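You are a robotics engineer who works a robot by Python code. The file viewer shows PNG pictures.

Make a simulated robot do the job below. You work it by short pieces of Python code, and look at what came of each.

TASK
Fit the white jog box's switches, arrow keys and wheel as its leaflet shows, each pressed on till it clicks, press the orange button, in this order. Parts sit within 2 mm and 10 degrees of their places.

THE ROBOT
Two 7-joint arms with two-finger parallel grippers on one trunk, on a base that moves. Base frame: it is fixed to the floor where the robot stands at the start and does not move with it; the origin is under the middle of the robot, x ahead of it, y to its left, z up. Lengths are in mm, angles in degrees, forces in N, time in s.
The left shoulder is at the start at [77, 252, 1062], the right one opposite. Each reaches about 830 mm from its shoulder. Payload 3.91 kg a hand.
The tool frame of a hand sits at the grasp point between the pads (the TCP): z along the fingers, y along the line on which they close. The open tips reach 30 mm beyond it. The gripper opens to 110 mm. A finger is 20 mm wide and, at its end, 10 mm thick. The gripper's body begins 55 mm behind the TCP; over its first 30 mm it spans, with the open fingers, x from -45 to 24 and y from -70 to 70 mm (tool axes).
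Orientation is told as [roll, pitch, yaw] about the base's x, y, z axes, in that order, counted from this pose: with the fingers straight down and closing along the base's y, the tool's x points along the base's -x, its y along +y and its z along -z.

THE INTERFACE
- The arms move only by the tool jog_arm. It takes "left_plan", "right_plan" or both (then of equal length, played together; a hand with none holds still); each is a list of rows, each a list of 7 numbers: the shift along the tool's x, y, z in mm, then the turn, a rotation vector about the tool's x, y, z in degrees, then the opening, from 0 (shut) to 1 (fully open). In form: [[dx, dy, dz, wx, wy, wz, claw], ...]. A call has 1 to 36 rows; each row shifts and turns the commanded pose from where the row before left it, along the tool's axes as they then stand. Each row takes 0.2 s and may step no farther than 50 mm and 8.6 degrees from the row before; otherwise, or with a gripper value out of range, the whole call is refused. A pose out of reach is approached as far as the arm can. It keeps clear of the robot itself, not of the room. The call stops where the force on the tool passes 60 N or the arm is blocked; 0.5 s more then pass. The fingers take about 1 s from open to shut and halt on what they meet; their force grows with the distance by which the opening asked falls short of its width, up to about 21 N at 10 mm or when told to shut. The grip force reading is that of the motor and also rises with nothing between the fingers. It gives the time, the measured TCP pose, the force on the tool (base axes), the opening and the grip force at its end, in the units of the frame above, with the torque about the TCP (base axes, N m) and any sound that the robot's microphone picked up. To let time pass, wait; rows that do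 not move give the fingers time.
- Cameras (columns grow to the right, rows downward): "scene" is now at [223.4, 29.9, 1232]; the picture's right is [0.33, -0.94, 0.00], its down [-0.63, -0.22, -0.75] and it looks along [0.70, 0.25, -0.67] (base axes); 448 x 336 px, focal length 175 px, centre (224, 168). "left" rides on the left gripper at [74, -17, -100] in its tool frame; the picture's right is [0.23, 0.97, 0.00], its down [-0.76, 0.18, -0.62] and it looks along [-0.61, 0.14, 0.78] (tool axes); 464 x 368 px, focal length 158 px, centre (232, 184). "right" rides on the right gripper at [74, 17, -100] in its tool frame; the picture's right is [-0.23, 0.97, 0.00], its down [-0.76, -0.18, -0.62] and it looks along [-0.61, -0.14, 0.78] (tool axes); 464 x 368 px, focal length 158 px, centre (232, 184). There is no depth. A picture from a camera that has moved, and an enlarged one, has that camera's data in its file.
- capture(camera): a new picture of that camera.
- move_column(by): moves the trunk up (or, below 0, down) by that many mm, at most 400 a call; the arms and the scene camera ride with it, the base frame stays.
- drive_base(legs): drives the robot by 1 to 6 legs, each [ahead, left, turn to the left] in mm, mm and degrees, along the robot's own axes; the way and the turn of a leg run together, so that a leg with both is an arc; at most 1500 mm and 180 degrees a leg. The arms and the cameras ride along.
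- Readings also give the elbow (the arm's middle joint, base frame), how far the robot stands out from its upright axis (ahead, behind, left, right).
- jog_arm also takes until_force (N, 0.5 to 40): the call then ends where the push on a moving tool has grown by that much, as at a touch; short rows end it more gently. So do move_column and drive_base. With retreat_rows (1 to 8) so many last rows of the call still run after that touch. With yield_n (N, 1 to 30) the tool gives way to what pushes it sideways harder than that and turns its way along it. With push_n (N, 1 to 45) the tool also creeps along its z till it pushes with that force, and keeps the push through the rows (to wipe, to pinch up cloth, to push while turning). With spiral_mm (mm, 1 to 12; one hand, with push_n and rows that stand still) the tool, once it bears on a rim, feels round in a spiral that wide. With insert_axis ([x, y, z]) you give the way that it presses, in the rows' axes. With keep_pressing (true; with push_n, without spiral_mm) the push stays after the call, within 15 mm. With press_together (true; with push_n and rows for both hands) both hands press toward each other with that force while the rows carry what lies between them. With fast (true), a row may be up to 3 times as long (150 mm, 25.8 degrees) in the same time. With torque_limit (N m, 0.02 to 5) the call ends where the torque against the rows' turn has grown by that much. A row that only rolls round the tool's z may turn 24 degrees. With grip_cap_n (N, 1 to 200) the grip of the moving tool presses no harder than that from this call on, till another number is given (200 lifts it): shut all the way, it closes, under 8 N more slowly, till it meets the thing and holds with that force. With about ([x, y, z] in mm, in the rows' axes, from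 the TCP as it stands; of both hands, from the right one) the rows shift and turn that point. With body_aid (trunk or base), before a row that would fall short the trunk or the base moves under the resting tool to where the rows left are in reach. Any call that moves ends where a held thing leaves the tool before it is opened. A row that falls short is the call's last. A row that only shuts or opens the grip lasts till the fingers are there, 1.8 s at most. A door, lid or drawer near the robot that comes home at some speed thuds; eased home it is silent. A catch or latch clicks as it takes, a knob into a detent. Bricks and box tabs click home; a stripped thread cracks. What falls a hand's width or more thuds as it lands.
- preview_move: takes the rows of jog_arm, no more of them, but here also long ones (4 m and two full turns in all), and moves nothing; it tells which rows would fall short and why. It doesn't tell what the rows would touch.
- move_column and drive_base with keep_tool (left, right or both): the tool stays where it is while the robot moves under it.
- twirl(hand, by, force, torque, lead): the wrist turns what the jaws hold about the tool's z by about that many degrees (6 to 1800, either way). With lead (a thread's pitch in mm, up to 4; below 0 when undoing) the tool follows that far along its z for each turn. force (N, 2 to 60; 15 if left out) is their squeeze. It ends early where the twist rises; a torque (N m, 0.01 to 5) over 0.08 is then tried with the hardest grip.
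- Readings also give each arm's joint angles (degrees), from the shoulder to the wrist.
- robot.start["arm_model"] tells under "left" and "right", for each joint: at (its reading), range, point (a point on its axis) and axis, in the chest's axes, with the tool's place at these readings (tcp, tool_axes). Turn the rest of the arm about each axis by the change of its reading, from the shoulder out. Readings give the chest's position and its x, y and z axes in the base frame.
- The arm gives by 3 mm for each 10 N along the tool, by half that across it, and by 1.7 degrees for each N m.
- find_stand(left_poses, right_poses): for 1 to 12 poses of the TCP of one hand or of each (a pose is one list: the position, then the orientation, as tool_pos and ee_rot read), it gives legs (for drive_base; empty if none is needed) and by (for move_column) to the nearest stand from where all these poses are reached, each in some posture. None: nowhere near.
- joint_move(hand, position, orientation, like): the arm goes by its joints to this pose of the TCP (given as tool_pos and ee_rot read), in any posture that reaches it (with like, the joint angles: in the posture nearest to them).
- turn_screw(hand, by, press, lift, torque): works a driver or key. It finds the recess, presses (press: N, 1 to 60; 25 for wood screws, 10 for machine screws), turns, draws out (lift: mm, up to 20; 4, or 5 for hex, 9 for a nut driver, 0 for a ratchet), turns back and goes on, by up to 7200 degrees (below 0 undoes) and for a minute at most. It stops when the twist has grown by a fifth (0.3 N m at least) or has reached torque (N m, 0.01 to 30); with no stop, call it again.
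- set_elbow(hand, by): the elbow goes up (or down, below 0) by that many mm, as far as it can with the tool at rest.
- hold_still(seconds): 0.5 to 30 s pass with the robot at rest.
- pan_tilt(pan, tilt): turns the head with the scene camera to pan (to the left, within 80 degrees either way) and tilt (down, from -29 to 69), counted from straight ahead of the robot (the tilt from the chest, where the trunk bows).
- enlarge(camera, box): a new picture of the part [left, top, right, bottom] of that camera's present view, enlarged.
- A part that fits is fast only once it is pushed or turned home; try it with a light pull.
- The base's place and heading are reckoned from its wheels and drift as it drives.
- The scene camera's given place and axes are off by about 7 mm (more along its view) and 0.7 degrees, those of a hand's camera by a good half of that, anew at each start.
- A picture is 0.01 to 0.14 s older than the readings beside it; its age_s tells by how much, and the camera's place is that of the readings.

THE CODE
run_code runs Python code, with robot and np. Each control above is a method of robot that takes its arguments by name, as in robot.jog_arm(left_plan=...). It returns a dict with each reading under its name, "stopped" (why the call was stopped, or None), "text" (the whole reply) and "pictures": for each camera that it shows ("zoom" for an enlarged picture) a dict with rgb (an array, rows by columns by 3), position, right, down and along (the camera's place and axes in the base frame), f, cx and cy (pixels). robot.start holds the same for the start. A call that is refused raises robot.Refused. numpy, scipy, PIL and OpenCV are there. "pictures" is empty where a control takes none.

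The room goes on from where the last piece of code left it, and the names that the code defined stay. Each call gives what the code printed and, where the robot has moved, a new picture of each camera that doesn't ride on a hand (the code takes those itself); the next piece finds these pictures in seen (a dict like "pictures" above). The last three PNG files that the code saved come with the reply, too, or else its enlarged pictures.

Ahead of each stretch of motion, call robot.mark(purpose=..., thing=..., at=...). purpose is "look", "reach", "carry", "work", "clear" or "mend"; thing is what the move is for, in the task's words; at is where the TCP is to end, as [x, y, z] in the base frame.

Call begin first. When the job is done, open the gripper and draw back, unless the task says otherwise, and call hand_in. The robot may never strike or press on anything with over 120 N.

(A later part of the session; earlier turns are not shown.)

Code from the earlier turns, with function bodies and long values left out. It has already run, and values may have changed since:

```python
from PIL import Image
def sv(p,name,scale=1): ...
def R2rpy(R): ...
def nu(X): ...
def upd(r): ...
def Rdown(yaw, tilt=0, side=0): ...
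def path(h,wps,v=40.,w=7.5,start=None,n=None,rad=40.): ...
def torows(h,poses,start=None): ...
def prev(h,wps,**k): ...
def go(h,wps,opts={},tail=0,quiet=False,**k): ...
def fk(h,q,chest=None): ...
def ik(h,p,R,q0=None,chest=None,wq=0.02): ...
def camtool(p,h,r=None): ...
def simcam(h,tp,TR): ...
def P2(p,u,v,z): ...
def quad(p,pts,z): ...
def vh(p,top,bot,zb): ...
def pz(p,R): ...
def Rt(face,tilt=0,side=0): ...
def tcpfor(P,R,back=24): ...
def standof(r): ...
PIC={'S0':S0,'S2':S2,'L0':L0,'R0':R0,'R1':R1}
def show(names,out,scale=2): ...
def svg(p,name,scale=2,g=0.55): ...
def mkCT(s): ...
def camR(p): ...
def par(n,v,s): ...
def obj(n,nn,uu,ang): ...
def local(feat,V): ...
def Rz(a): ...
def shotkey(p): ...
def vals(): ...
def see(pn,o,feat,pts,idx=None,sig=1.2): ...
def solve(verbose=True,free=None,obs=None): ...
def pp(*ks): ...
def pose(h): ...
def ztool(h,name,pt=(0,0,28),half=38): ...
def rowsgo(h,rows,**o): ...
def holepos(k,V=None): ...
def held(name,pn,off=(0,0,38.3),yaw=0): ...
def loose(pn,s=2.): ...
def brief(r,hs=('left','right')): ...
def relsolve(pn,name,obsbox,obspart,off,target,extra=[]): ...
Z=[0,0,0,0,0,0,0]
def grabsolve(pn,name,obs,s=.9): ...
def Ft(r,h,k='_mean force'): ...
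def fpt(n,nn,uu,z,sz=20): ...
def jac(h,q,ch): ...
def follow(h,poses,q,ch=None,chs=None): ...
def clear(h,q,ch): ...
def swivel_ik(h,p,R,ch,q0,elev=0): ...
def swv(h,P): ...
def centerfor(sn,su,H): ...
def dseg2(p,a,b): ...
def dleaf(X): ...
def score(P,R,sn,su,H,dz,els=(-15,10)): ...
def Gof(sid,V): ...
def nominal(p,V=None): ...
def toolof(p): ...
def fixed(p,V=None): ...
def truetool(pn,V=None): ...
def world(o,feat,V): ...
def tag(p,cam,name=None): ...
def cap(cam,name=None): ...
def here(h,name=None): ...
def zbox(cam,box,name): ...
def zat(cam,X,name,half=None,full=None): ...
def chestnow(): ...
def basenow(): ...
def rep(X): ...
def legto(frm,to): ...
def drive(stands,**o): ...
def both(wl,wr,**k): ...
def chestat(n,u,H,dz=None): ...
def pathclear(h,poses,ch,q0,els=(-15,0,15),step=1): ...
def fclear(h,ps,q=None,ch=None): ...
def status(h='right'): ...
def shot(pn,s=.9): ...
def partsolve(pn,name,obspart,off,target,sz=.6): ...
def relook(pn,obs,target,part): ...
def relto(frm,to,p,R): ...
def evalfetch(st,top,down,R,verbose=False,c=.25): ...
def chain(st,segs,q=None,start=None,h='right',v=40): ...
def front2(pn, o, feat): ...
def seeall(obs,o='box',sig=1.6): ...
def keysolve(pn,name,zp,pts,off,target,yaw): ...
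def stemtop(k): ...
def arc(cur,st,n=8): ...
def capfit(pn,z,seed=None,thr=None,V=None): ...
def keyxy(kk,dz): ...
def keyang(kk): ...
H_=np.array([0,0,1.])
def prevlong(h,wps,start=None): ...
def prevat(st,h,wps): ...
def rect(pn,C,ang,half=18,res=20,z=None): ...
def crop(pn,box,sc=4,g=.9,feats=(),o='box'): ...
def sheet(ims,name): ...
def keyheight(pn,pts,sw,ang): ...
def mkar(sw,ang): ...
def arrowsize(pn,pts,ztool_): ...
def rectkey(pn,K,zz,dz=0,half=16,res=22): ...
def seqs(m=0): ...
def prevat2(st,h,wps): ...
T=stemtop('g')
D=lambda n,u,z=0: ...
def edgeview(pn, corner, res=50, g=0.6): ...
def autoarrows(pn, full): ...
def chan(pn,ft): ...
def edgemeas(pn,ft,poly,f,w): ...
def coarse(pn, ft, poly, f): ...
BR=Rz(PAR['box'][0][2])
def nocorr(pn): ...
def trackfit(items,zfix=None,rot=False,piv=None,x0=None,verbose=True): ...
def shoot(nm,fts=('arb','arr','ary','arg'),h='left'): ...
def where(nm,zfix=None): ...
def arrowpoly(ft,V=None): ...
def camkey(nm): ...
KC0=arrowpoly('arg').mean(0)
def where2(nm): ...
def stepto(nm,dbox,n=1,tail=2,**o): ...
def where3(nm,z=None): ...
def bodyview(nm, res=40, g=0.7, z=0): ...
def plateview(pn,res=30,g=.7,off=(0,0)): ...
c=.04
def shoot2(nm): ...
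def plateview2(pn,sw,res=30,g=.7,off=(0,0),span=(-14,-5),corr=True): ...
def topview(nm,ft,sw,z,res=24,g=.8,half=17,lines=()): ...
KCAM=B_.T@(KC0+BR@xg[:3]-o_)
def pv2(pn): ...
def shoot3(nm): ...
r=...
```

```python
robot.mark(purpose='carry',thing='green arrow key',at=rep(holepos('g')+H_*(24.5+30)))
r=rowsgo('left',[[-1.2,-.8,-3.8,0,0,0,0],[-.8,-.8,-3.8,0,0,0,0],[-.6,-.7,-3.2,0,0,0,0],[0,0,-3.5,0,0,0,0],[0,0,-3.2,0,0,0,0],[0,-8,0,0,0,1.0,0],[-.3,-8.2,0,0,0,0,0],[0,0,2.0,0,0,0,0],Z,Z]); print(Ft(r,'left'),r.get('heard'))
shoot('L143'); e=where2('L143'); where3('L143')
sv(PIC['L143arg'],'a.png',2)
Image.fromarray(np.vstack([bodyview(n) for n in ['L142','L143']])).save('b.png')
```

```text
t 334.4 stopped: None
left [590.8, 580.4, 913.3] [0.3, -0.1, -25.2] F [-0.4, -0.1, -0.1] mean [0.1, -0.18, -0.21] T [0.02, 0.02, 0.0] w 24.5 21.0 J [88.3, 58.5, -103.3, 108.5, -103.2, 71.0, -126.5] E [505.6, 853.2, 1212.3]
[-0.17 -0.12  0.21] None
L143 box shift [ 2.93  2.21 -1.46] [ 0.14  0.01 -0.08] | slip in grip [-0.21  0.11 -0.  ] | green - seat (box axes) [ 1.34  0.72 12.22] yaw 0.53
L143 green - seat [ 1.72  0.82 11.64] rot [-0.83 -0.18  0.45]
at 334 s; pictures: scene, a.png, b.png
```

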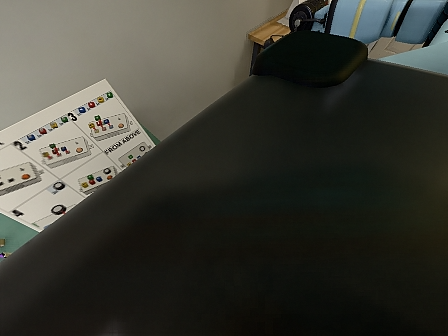

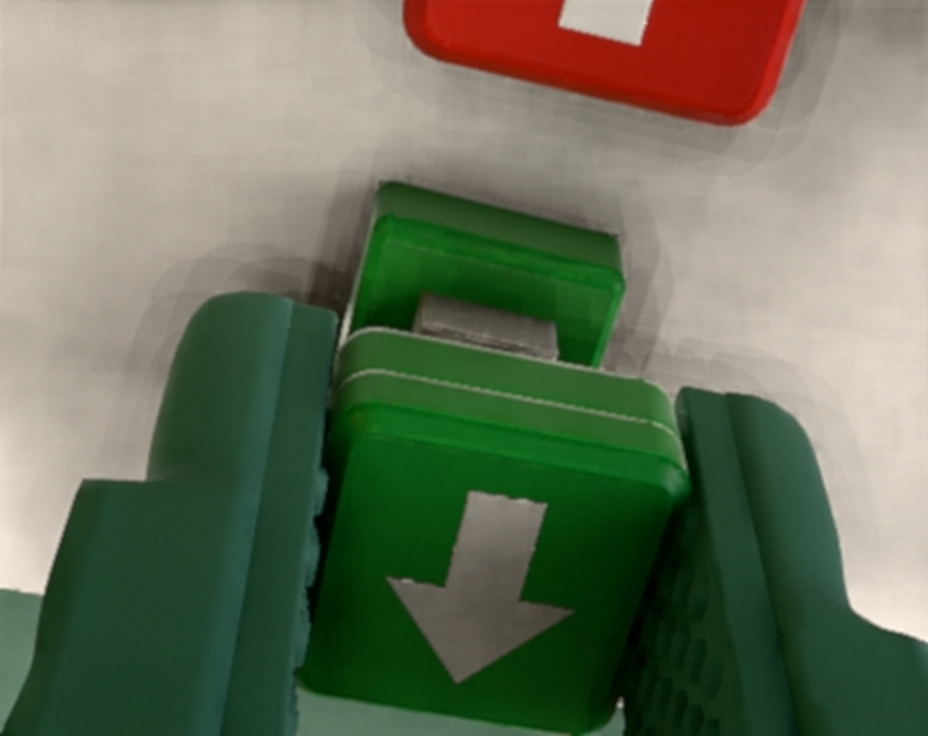

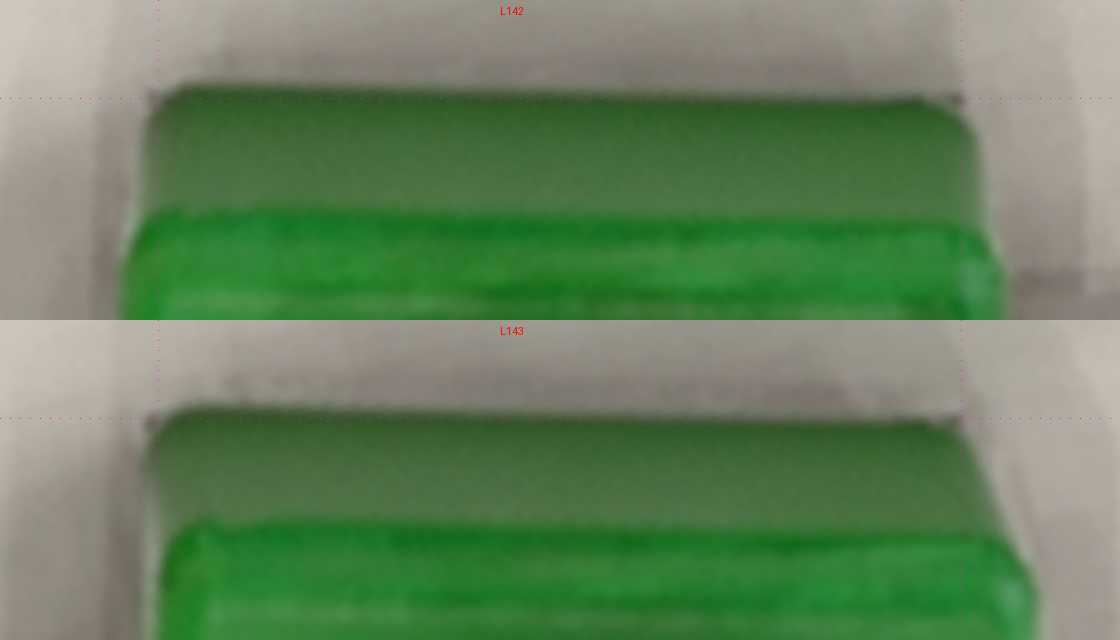

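```python
xg_=None
r=rowsgo('left',[[.9,-.35,3,-.6,0,.75,0],[.45,-.15,2.6,-.6,0,.75,0],Z,Z],about=[0,0,25.4]); print(Ft(r,'left'),r.get('heard'))
# the key slid a little in the pads while being pried: take its present place in the grip as the reference
def rebase(nm):
    global KCAM
    o_,B_=camkey(nm); pred=BR.T@(o_+B_@KCAM-KC0)
    xg,_=trackfit([(nm+'arg','arg')],x0=np.r_[pred,0,0,0,0],zfix=pred[2],verbose=False); KCAM=B_.T@(KC0+BR@xg[:3]-o_)
shoot('L144'); e=where2('L144'); where3('L144')
sv(PIC['L144arg'],'a.png',2)
```

```text
t 335.3 stopped: None
left [589.0, 580.4, 907.4] [1.1, 0.3, -26.7] F [0.1, -0.1, 0.7] mean [0.01, 0.39, -0.23] T [0.05, 0.03, -0.02] w 24.5 21.2 J [87.8, 58.0, -103.8, 108.4, -104.2, 71.1, -127.2] E [507.1, 853.5, 1207.2]
[0.17 0.35 0.24] None
L144 box shift [ 3.22  2.5  -0.18] [ 0.11  0.02 -0.  ] | slip in grip [-0.21  0.13 -0.  ] | green - seat (box axes) [-0.75  0.51  6.27] yaw -1.03
L144 green - seat [-0.37  0.6   5.69] rot [ 0.11  0.04 -1.01]
at 335 s; pictures: scene, a.png
```

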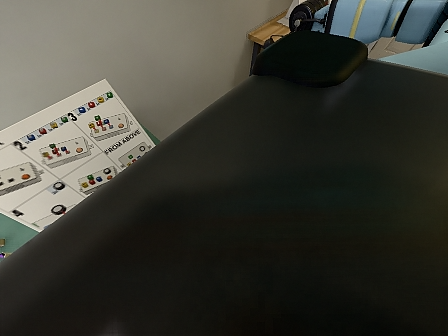

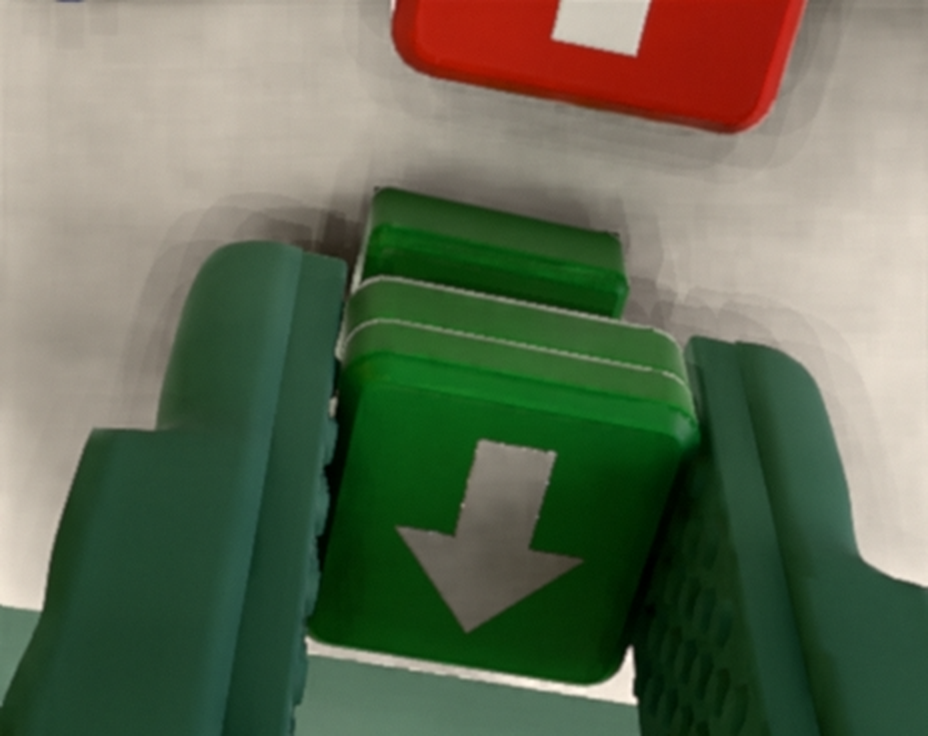

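```python
o_,B_=camkey('L144'); pred=BR.T@(o_+B_@KCAM-KC0)
xg,_=trackfit([('L144arg','arg')],x0=np.r_[pred,0,0,0,0],zfix=pred[2]-.4,verbose=False); KCAM=B_.T@(KC0+BR@xg[:3]-o_); where2('L144')
robot.mark(purpose='work',thing='green arrow key',at=rep(holepos('g')+H_*(7.6+30)))
r=rowsgo('left',[[-.4,-.6,.6,0,0,0,0],[0,0,2.6,0,0,0,0],Z,Z]); print(Ft(r,'left'),r.get('heard'))
shoot('L145'); e=where2('L145')
sv(PIC['L145arg'],'a.png',2)
```

```text
L144 box shift [ 3.22  2.5  -0.18] [ 0.11  0.02 -0.  ] | slip in grip [ 0.  0. -0.] | green - seat (box axes) [-0.49  0.58  5.87] yaw -1.04
t 336.2 stopped: None
left [588.9, 579.3, 903.8] [1.1, 0.3, -26.7] F [0.4, 0.1, 0.1] mean [0.28, -0.36, -0.08] T [-0.04, 0.01, 0.04] w 24.5 21.3 J [87.5, 57.6, -103.9, 108.0, -104.4, 70.7, -127.2] E [509.9, 851.8, 1205.8]
[-0.41 -0.2   0.07] None
L145 box shift [ 2.61  1.09 -1.4 ] [ 0.02  0.07 -0.11] | slip in grip [ 0.01  0.01 -0.  ] | green - seat (box axes) [ 0.24 -0.32  2.52] yaw -0.93
at 336 s; pictures: scene, a.png
```

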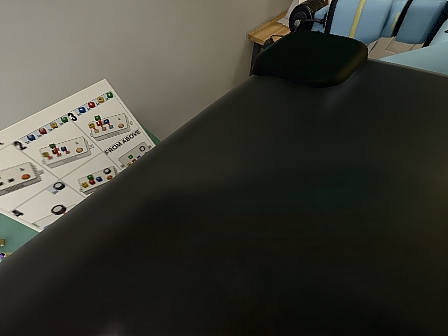

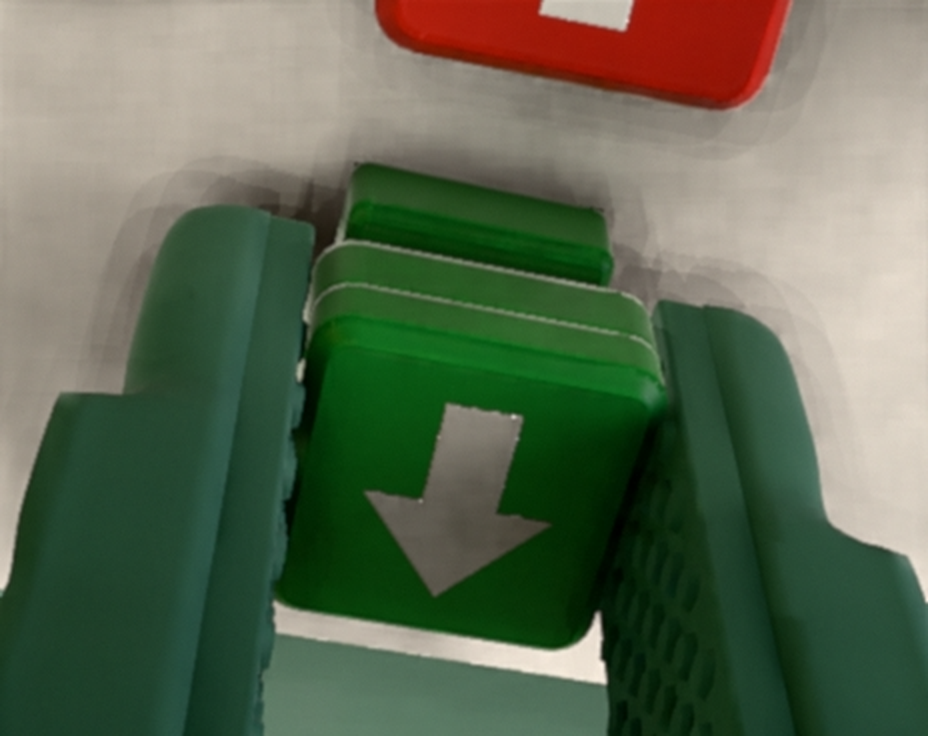

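```python
r=rowsgo('left',[[.25,.25,1.2,0,0,0,0],[0,0,2.2,0,0,0,0],[0,0,2.2,0,0,0,0],Z,Z,Z]); print(Ft(r,'left'),r.get('heard'))
shoot('L146'); e=where2('L146')
sv(PIC['L146arg'],'a.png',2)
```

```text
t 337.5 stopped: None
left [590.0, 579.4, 899.1] [1.1, 0.3, -26.7] F [-0.3, -0.9, 0.2] mean [-0.07, 0.02, 1.27] T [-0.02, -0.03, -0.01] w 24.5 20.4 J [87.0, 57.4, -104.0, 107.6, -104.7, 70.3, -127.2] E [502.9, 846.4, 1204.0]
[ 0.08  0.01 -1.27] None
L146 box shift [ 2.65  1.37 -0.85] [0.1  0.06 0.  ] | slip in grip [-0.01 -0.01  0.  ] | green - seat (box axes) [ 0.28 -0.41 -1.53] yaw -1.11
at 338 s; pictures: scene, a.png
```

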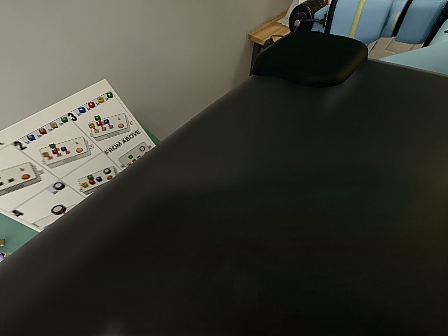

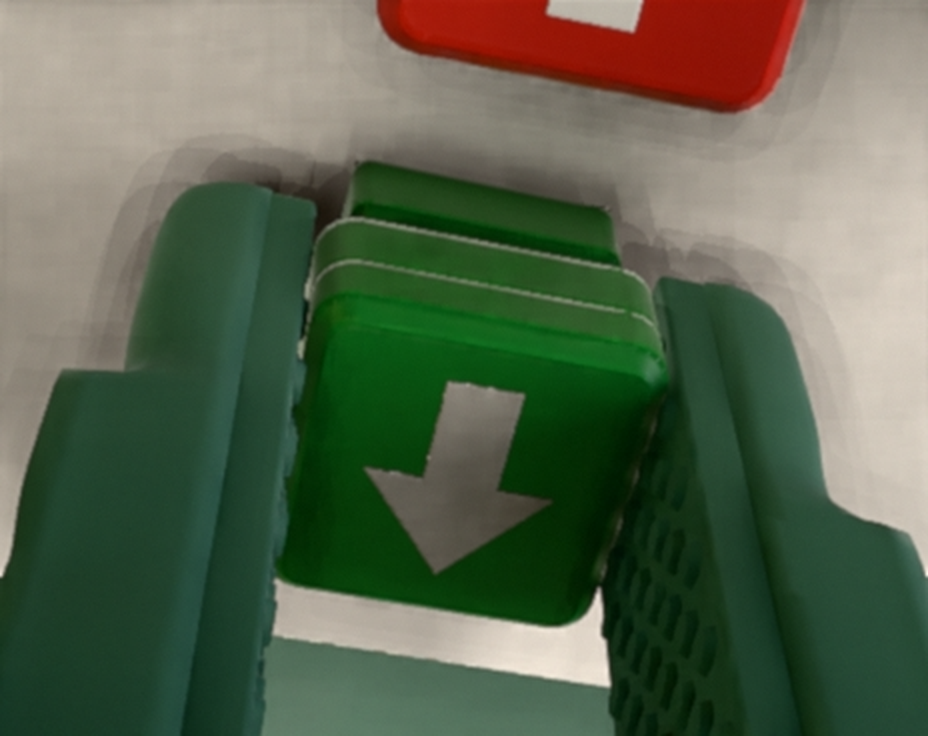

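```python
r=rowsgo('left',[[.35,.4,.6,0,0,0,0],[.3,.25,1.7,0,0,0,0],Z,Z,Z]); print(Ft(r,'left'),r.get('heard'))
shoot('L147'); e=where2('L147')
sv(PIC['L147arg'],'a.png',2)
```

```text
t 338.6 stopped: None
left [588.5, 579.5, 898.4] [1.2, 0.2, -26.6] F [0.0, 1.6, 4.8] mean [0.37, 1.37, 4.44] T [0.0, -0.05, 0.08] w 24.5 21.1 J [86.8, 57.3, -104.1, 107.5, -105.0, 70.2, -127.1] E [507.5, 851.4, 1206.4]
  >> heard: snap
[ 0.3   1.48 -4.41] snap
L147 box shift [ 3.08  3.2  -1.5 ] [0.16 0.07 0.03] | slip in grip [ 0.01 -0.   -0.  ] | green - seat (box axes) [ 0.13 -0.02 -3.04] yaw -1.15
at 339 s; pictures: scene, a.png
```

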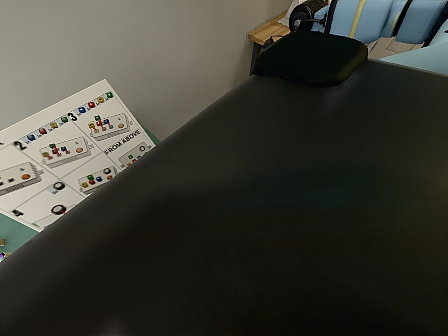

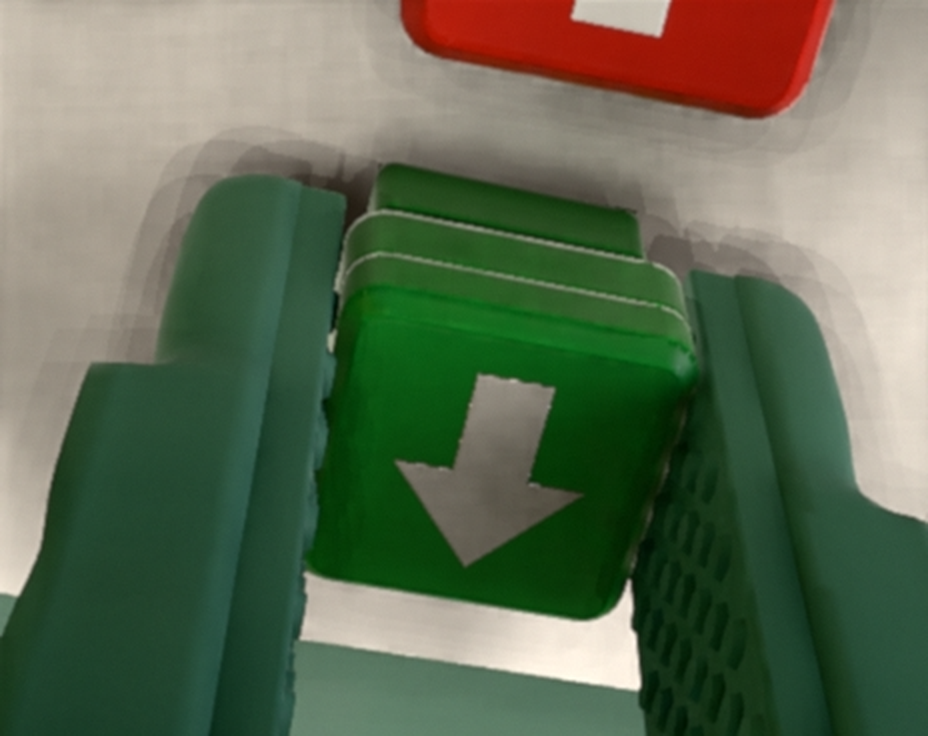

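```python
robot.mark(purpose='clear',thing='green arrow key',at=rep(holepos('g')+H_*(40+30)))
r=rowsgo('left',[[.15,.6,0,0,0,0,0],[0,0,0,0,0,0,.32]]); print(Ft(r,'left','_contact_force'),r.get('heard'))
shoot('L148'); where('L148'); where('L148',0)
sv(PIC['L148arg'],'a.png',2)
Image.fromarray(np.vstack([bodyview(n) for n in ['L143','L148']])).save('b.png')
```

```text
t 339.5 stopped: None
left [588.8, 581.3, 896.8] [1.1, 0.1, -26.5] F [0.1, 0.0, 0.0] mean None T [-0.01, -0.01, -0.03] w 35.5 0.0 J [86.7, 57.6, -104.1, 107.7, -105.2, 69.9, -127.0] E [504.3, 850.5, 1203.5]
  >> heard: pop
[-0.09  0.04  0.  ] pop
['arb', 'arr', 'ary'] shift [ 2.44  1.02 -1.03] rot [ 0.05  0.06 -0.12] dil -0.06 n 340 rms 0.31
['arg'] shift [ 2.39  1.17 -1.2 ] rot [-0.01 -0.03 -1.02] dil 0.19 n 81 rms 0.19
L148 green - true place (box axes: x away from camera, y left) [-0.05  0.15 -0.17] yaw -0.9
['arb', 'arr', 'ary'] shift [ 2.44  1.02 -1.03] rot [ 0.05  0.06 -0.12] dil -0.06 n 340 rms 0.31
['arg'] shift [ 2.27  1.14 -1.03] rot [-0.01 -0.02 -1.02] dil 0.15 n 81 rms 0.19
L148 green - true place (box axes: x away from camera, y left) [-0.17  0.12 -0.  ] yaw -0.9
at 340 s; pictures: scene, a.png, b.png
```

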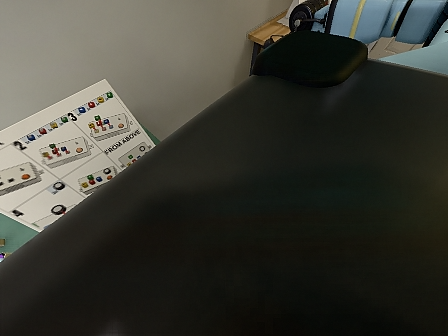

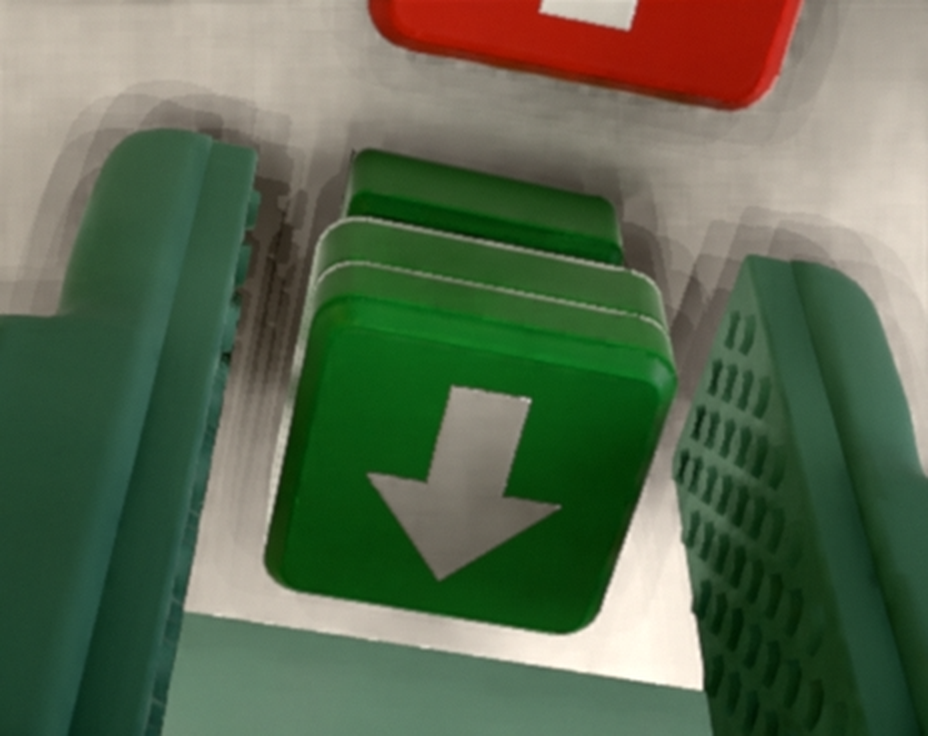

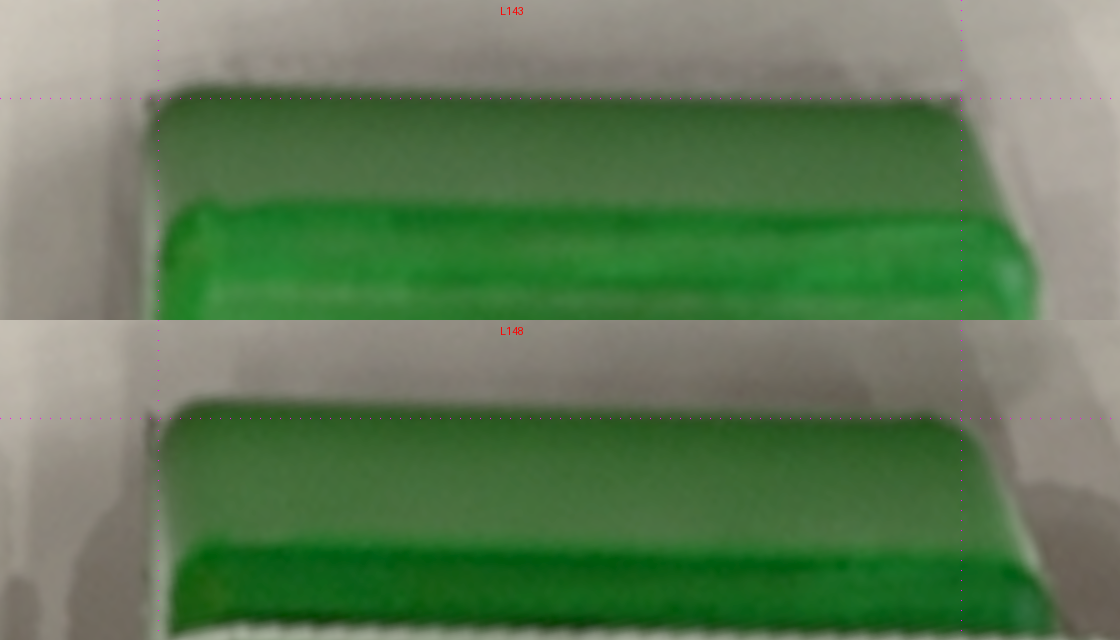

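```python
robot.mark(purpose='mend',thing='green switch',at=rep(holepos('g')+H_*(12+30)))
tip=shoot2('L148')
r=rowsgo('left',[[0,0,-3.5,1.2,0,0,.29],Z[:6]+[.29],Z[:6]+[.29],Z,Z,[0,0,-2.4,0,0,-.9,0],Z,Z],about=[0,0,16]); print(Ft(r,'left'),r.get('heard'))
tip=shoot2('L149'); where('L149')
sv(PIC['L149arg'],'a.png',2)
Image.fromarray(np.vstack([bodyview(n) for n in ['L148','L149']])).save('b.png')
```

```text
L148 fingertips - key top (box axes) [ -1.05   0.99 -20.57]
t 341.4 stopped: None
left [590.4, 581.7, 902.4] [0.0, 0.1, -25.8] F [-0.7, 0.4, -0.3] mean [-0.56, -0.49, -0.4] T [0.01, 0.04, 0.0] w 24.5 21.2 J [86.9, 58.4, -103.4, 107.7, -103.8, 69.7, -127.5] E [503.9, 854.3, 1205.3]
[ 0.29 -0.68  0.4 ] None
L149 fingertips - key top (box axes) [ -0.1    1.43 -15.06]
['arb', 'arr', 'ary'] shift [ 3.29  0.93 -0.6 ] rot [ 0.02  0.04 -0.11] dil -0.05 n 330 rms 0.31
['arg'] shift [2.72 2.61 4.08] rot [-1.18  0.01 -0.56] dil -0.23 n 81 rms 0.29
L149 green - true place (box axes: x away from camera, y left) [-0.57  1.67  4.67] yaw -0.44
at 341 s; pictures: scene, a.png, b.png
```

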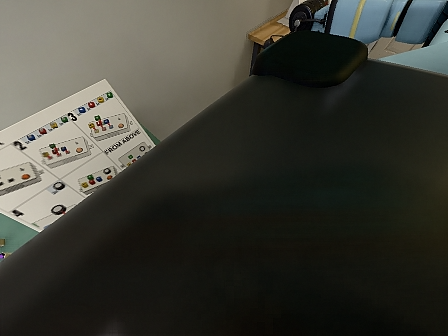

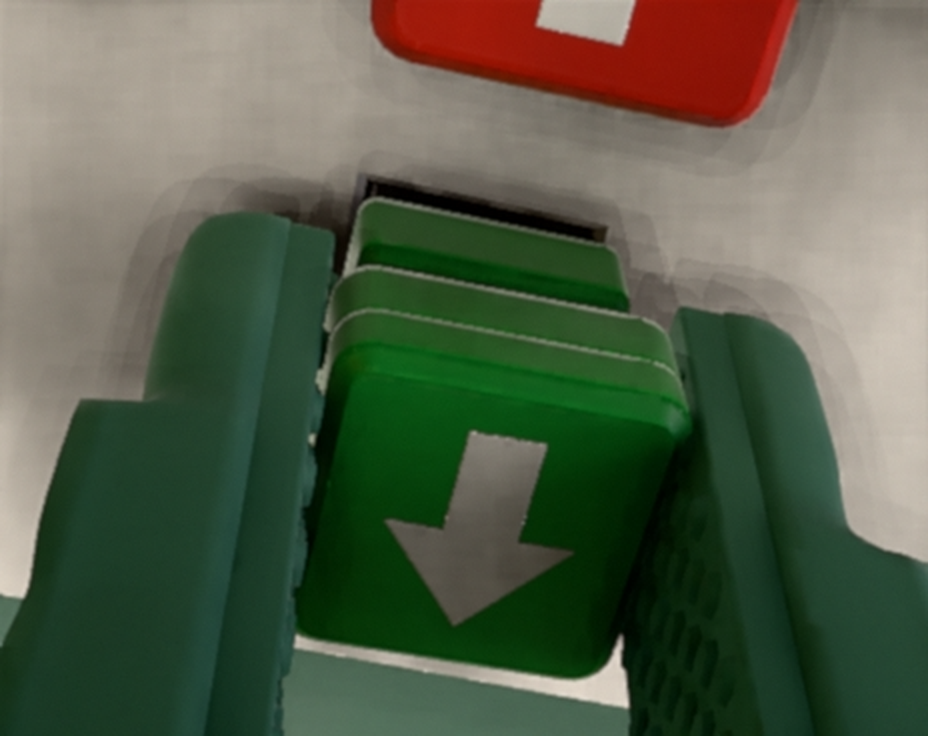

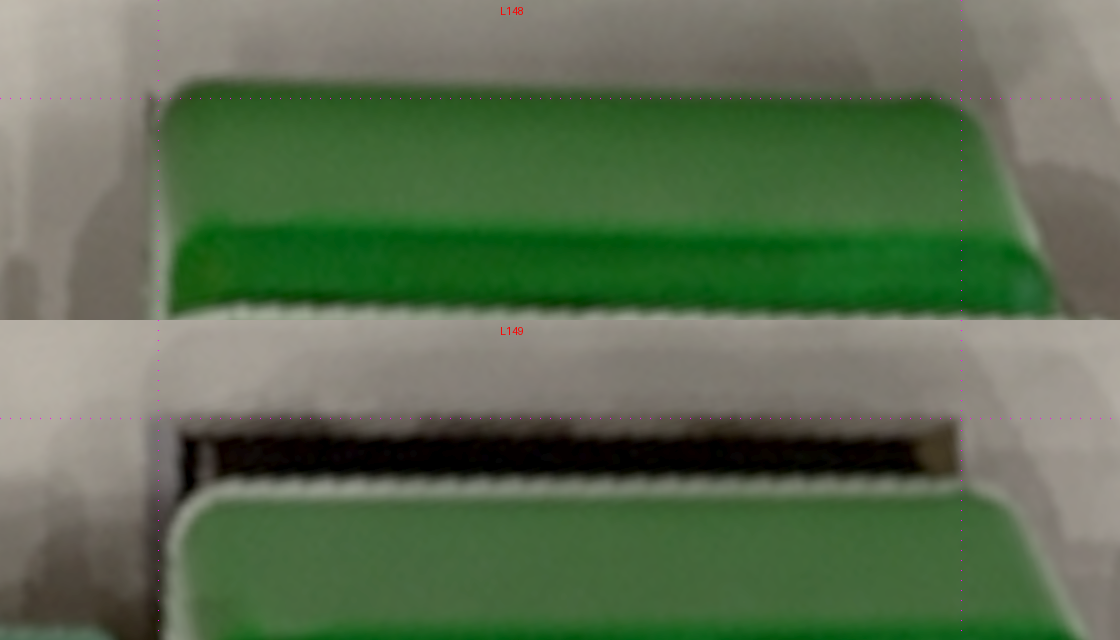

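```python
r=rowsgo('left',[[-.15,-1.0,1.2,0,0,0,0],[0,-.1,1.6,0,0,0,0],Z,[0,0,0,0,0,0,.29]]); print(r.get('heard'))
tip=shoot2('L150'); where('L150')
sv(PIC['L150arg'],'a.png',2)
Image.fromarray(np.vstack([bodyview(n) for n in ['L141','L150']])).save('b.png')
```

```text
t 342.5 stopped: None
left [589.7, 581.3, 899.7] [0.1, 0.0, -25.7] F [-0.2, 0.1, 0.1] mean [-0.14, 0.33, -0.16] T [0.03, 0.0, -0.02] w 31.5 0.0 J [86.7, 58.1, -103.5, 107.5, -104.1, 69.6, -127.3] E [504.7, 855.5, 1204.3]
None
L150 fingertips - key top (box axes) [ -0.11   0.7  -17.39]
['arb', 'arr', 'ary'] shift [ 2.51  1.22 -1.64] rot [0.04 0.05 0.  ] dil -0.08 n 333 rms 0.29
['arg'] shift [ 2.63  1.27 -0.35] rot [ 0.02 -0.01 -0.15] dil 0.09 n 81 rms 0.17
L150 green - true place (box axes: x away from camera, y left) [0.12 0.04 1.29] yaw -0.15
at 343 s; pictures: scene, a.png, b.png
```

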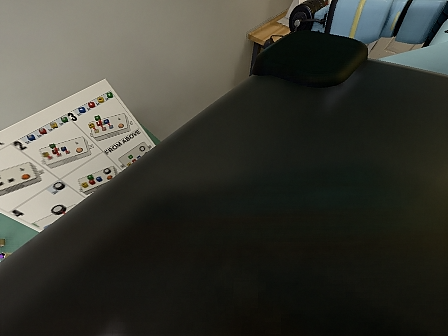

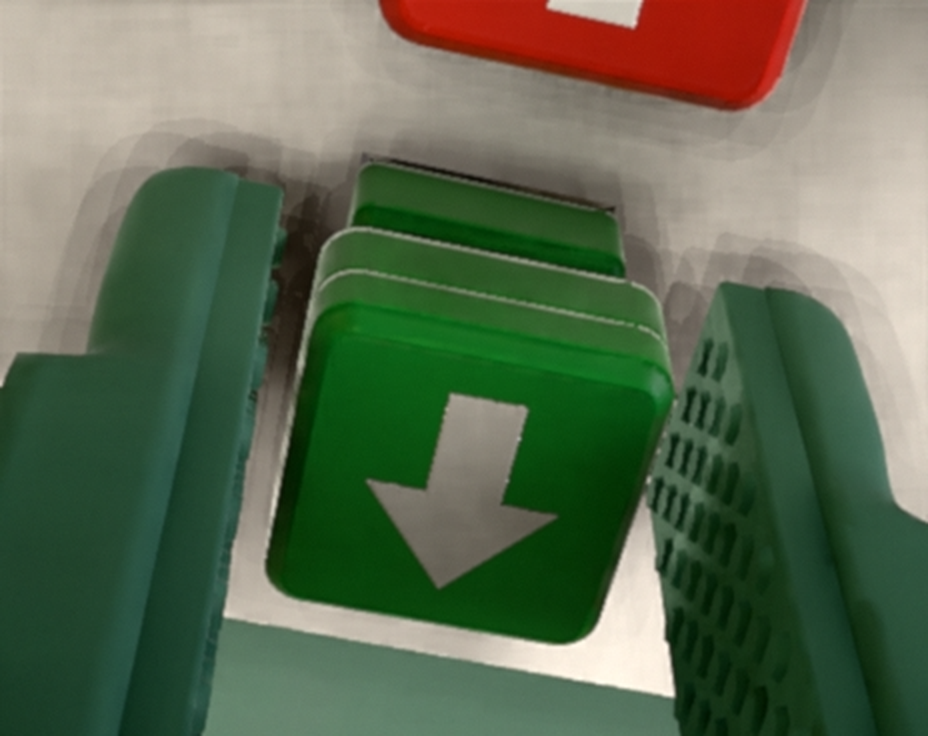

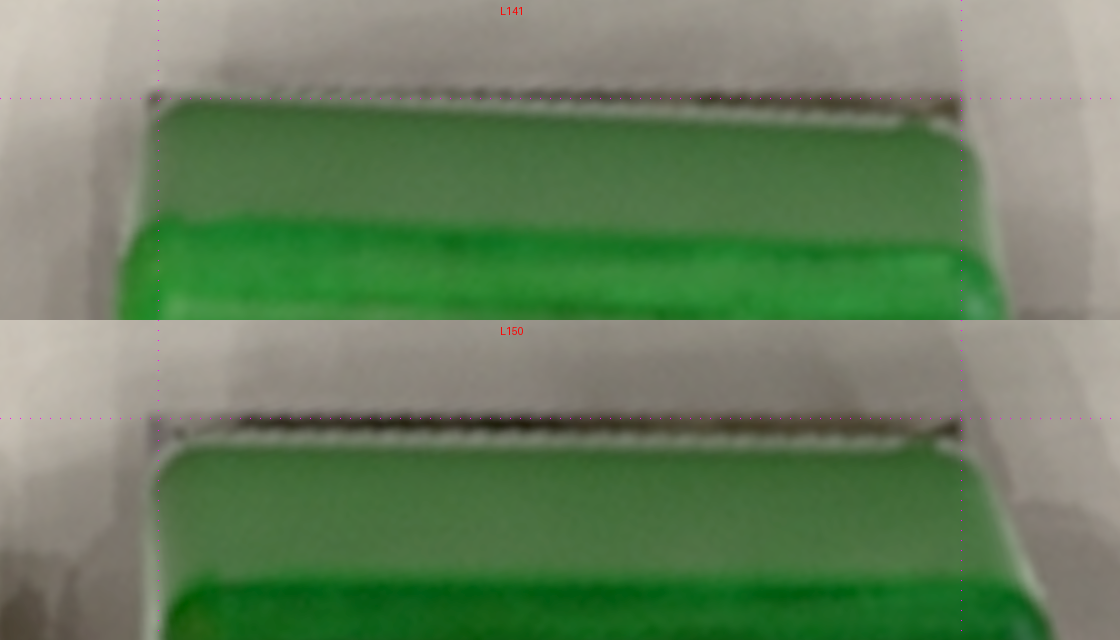

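```python
robot.mark(purpose='work',thing='green switch',at=rep(T+H_*(6.4+30-3.8)))
r=rowsgo('left',[[0,-.3,-11,0,0,0,.29],[-.5,-.2,-11.3,0,0,0,.29],[0,0,0,0,0,0,c],[0,0,2.2,0,0,0,c],[0,0,2.2,0,0,0,c],[0,0,2.2,0,0,0,c],Z[:6]+[c],Z[:6]+[c]]); print(Ft(r,'left'),r.get('heard'))
tip=shoot2('L151')
sv(PIC['L151arg'],'a.png',2)
Image.fromarray(np.vstack([bodyview(n) for n in ['L150','L151']])).save('b.png')
```

```text
t 344.8 stopped: None
left [588.6, 580.1, 915.4] [0.1, 0.0, -25.7] F [-0.3, 0.5, 2.5] mean [-0.82, 0.12, 2.7] T [-0.02, 0.02, 0.01] w 5.2 0.4 J [89.5, 58.7, -104.4, 109.0, -102.4, 70.7, -127.1] E [506.1, 854.2, 1214.4]
[ 0.79 -0.24 -2.7 ] None
L151 fingertips - key top (box axes) [-0.14  0.07 -1.22]
at 345 s; pictures: scene, a.png, b.png
```

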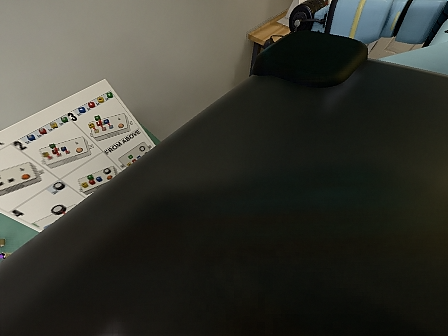

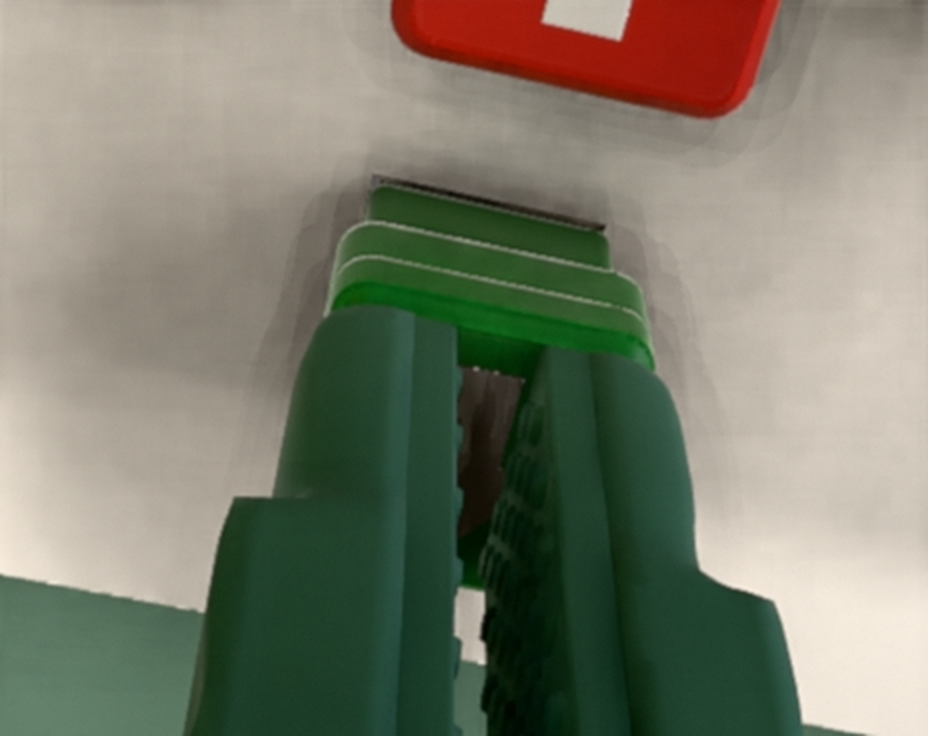

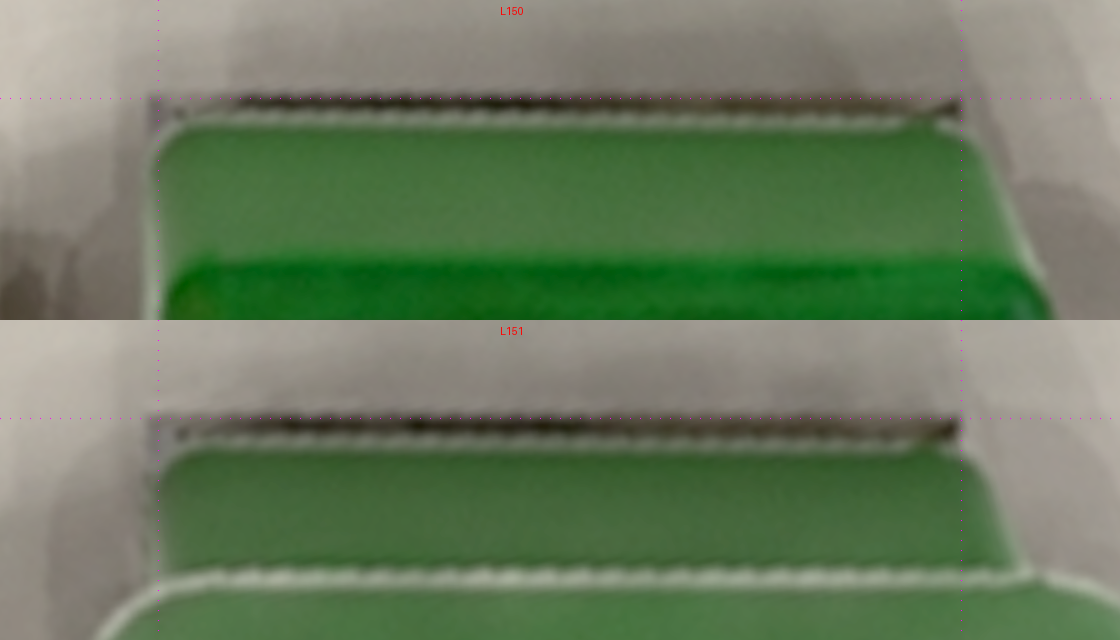

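```python
r=rowsgo('left',[[.7,-.25,0,0,0,0,c],[.9,.6,4.0,0,0,0,c],[.8,.55,4.1,0,0,0,c],[1.0,.7,4.1,0,0,0,c]]+[Z[:6]+[c]]*3); print(Ft(r,'left'),r.get('heard'))
tip=shoot2('L152')
sv(PIC['L152arg'],'a.png',2)
Image.fromarray(np.vstack([bodyview(n) for n in ['L151','L152']])).save('b.png')
```

```text
t 346.3 stopped: None
left [587.7, 581.1, 914.2] [-0.1, -0.4, -25.8] F [-1.3, 0.5, 27.7] mean [-1.29, 0.8, 27.85] T [0.03, -0.02, 0.0] w 5.3 0.4 J [89.1, 58.9, -104.3, 108.9, -103.0, 70.1, -127.1] E [505.3, 853.8, 1211.5]
[  1.32   0.11 -27.86] None
L152 fingertips - key top (box axes) [-0.49 -0.34 -2.76]
at 346 s; pictures: scene, a.png, b.png
```

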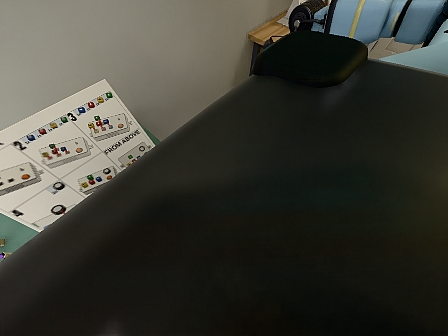

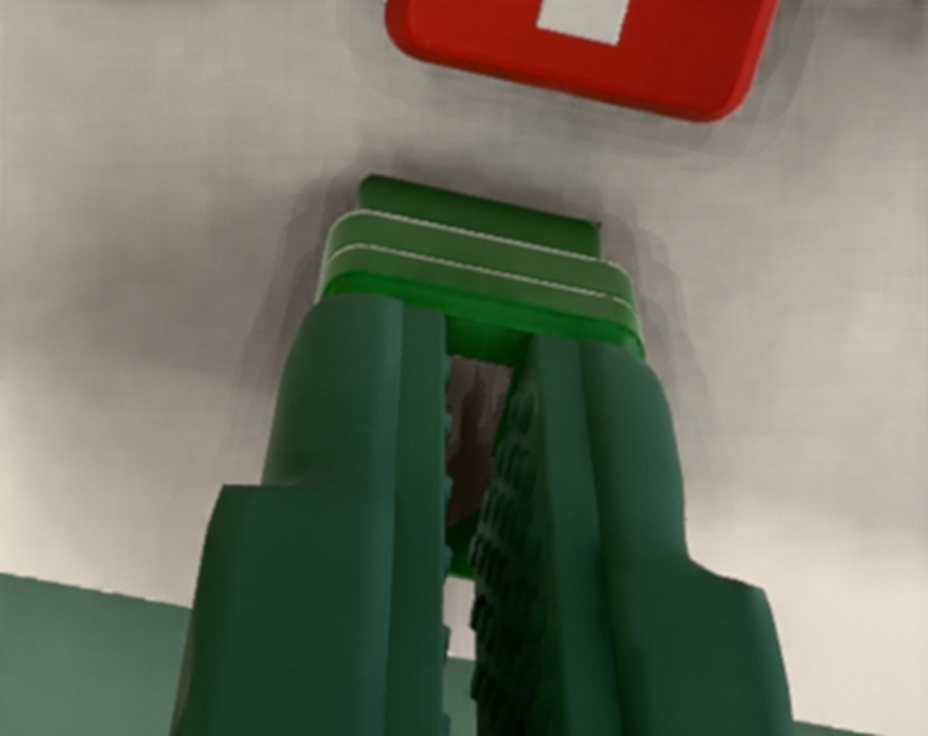

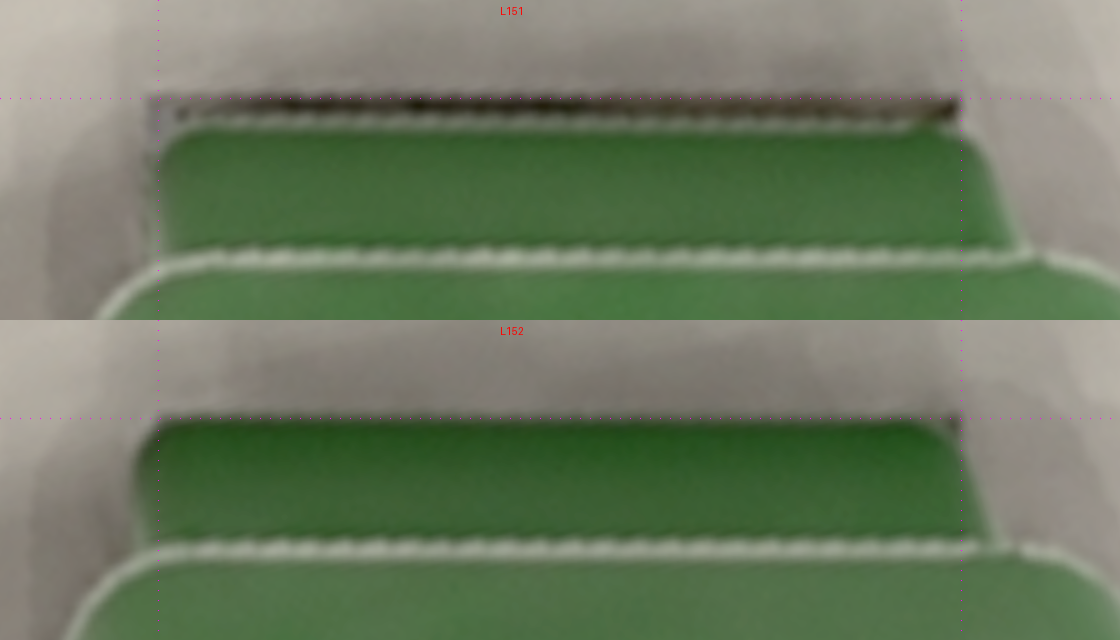

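```python
robot.mark(purpose='mend',thing='green arrow key',at=rep(holepos('g')+H_*(12.5+30)))
r=rowsgo('left',[[-1.4,-1.2,-8,0,0,0,c],[-.8,-.65,-10.3,0,0,0,c],Z[:6]+[.29],[0,.2,9.3,0,0,0,.29],[0,.1,8.5,0,0,0,.29],Z[:6]+[.29],Z,Z,Z]); print(Ft(r,'left'),r.get('heard'))
tip=shoot2('L153'); xf,xg=where('L153')
sv(PIC['L153arg'],'a.png',2)
Image.fromarray(np.vstack([bodyview(n) for n in ['L150','L153']])).save('b.png')
```

```text
t 348.8 stopped: None
left [589.5, 580.4, 902.8] [0.1, 0.0, -25.9] F [0.1, -0.1, 0.3] mean [-0.06, -0.35, -0.24] T [0.01, 0.03, -0.01] w 24.5 21.5 J [87.8, 58.3, -104.4, 108.1, -103.8, 69.5, -127.1] E [503.5, 854.3, 1208.4]
[-0.1  -0.34  0.24] None
L153 fingertips - key top (box axes) [ -0.61   0.58 -14.05]
['arb', 'arr', 'ary'] shift [ 1.49  1.48 -1.62] rot [ 0.02  0.07 -0.04] dil -0.06 n 325 rms 0.29
['arg'] shift [ 1.49  2.2  -1.23] rot [-0.1   0.   -0.13] dil -0.05 n 80 rms 0.19
L153 green - true place (box axes: x away from camera, y left) [-0.    0.72  0.39] yaw -0.09
at 349 s; pictures: scene, a.png, b.png
```

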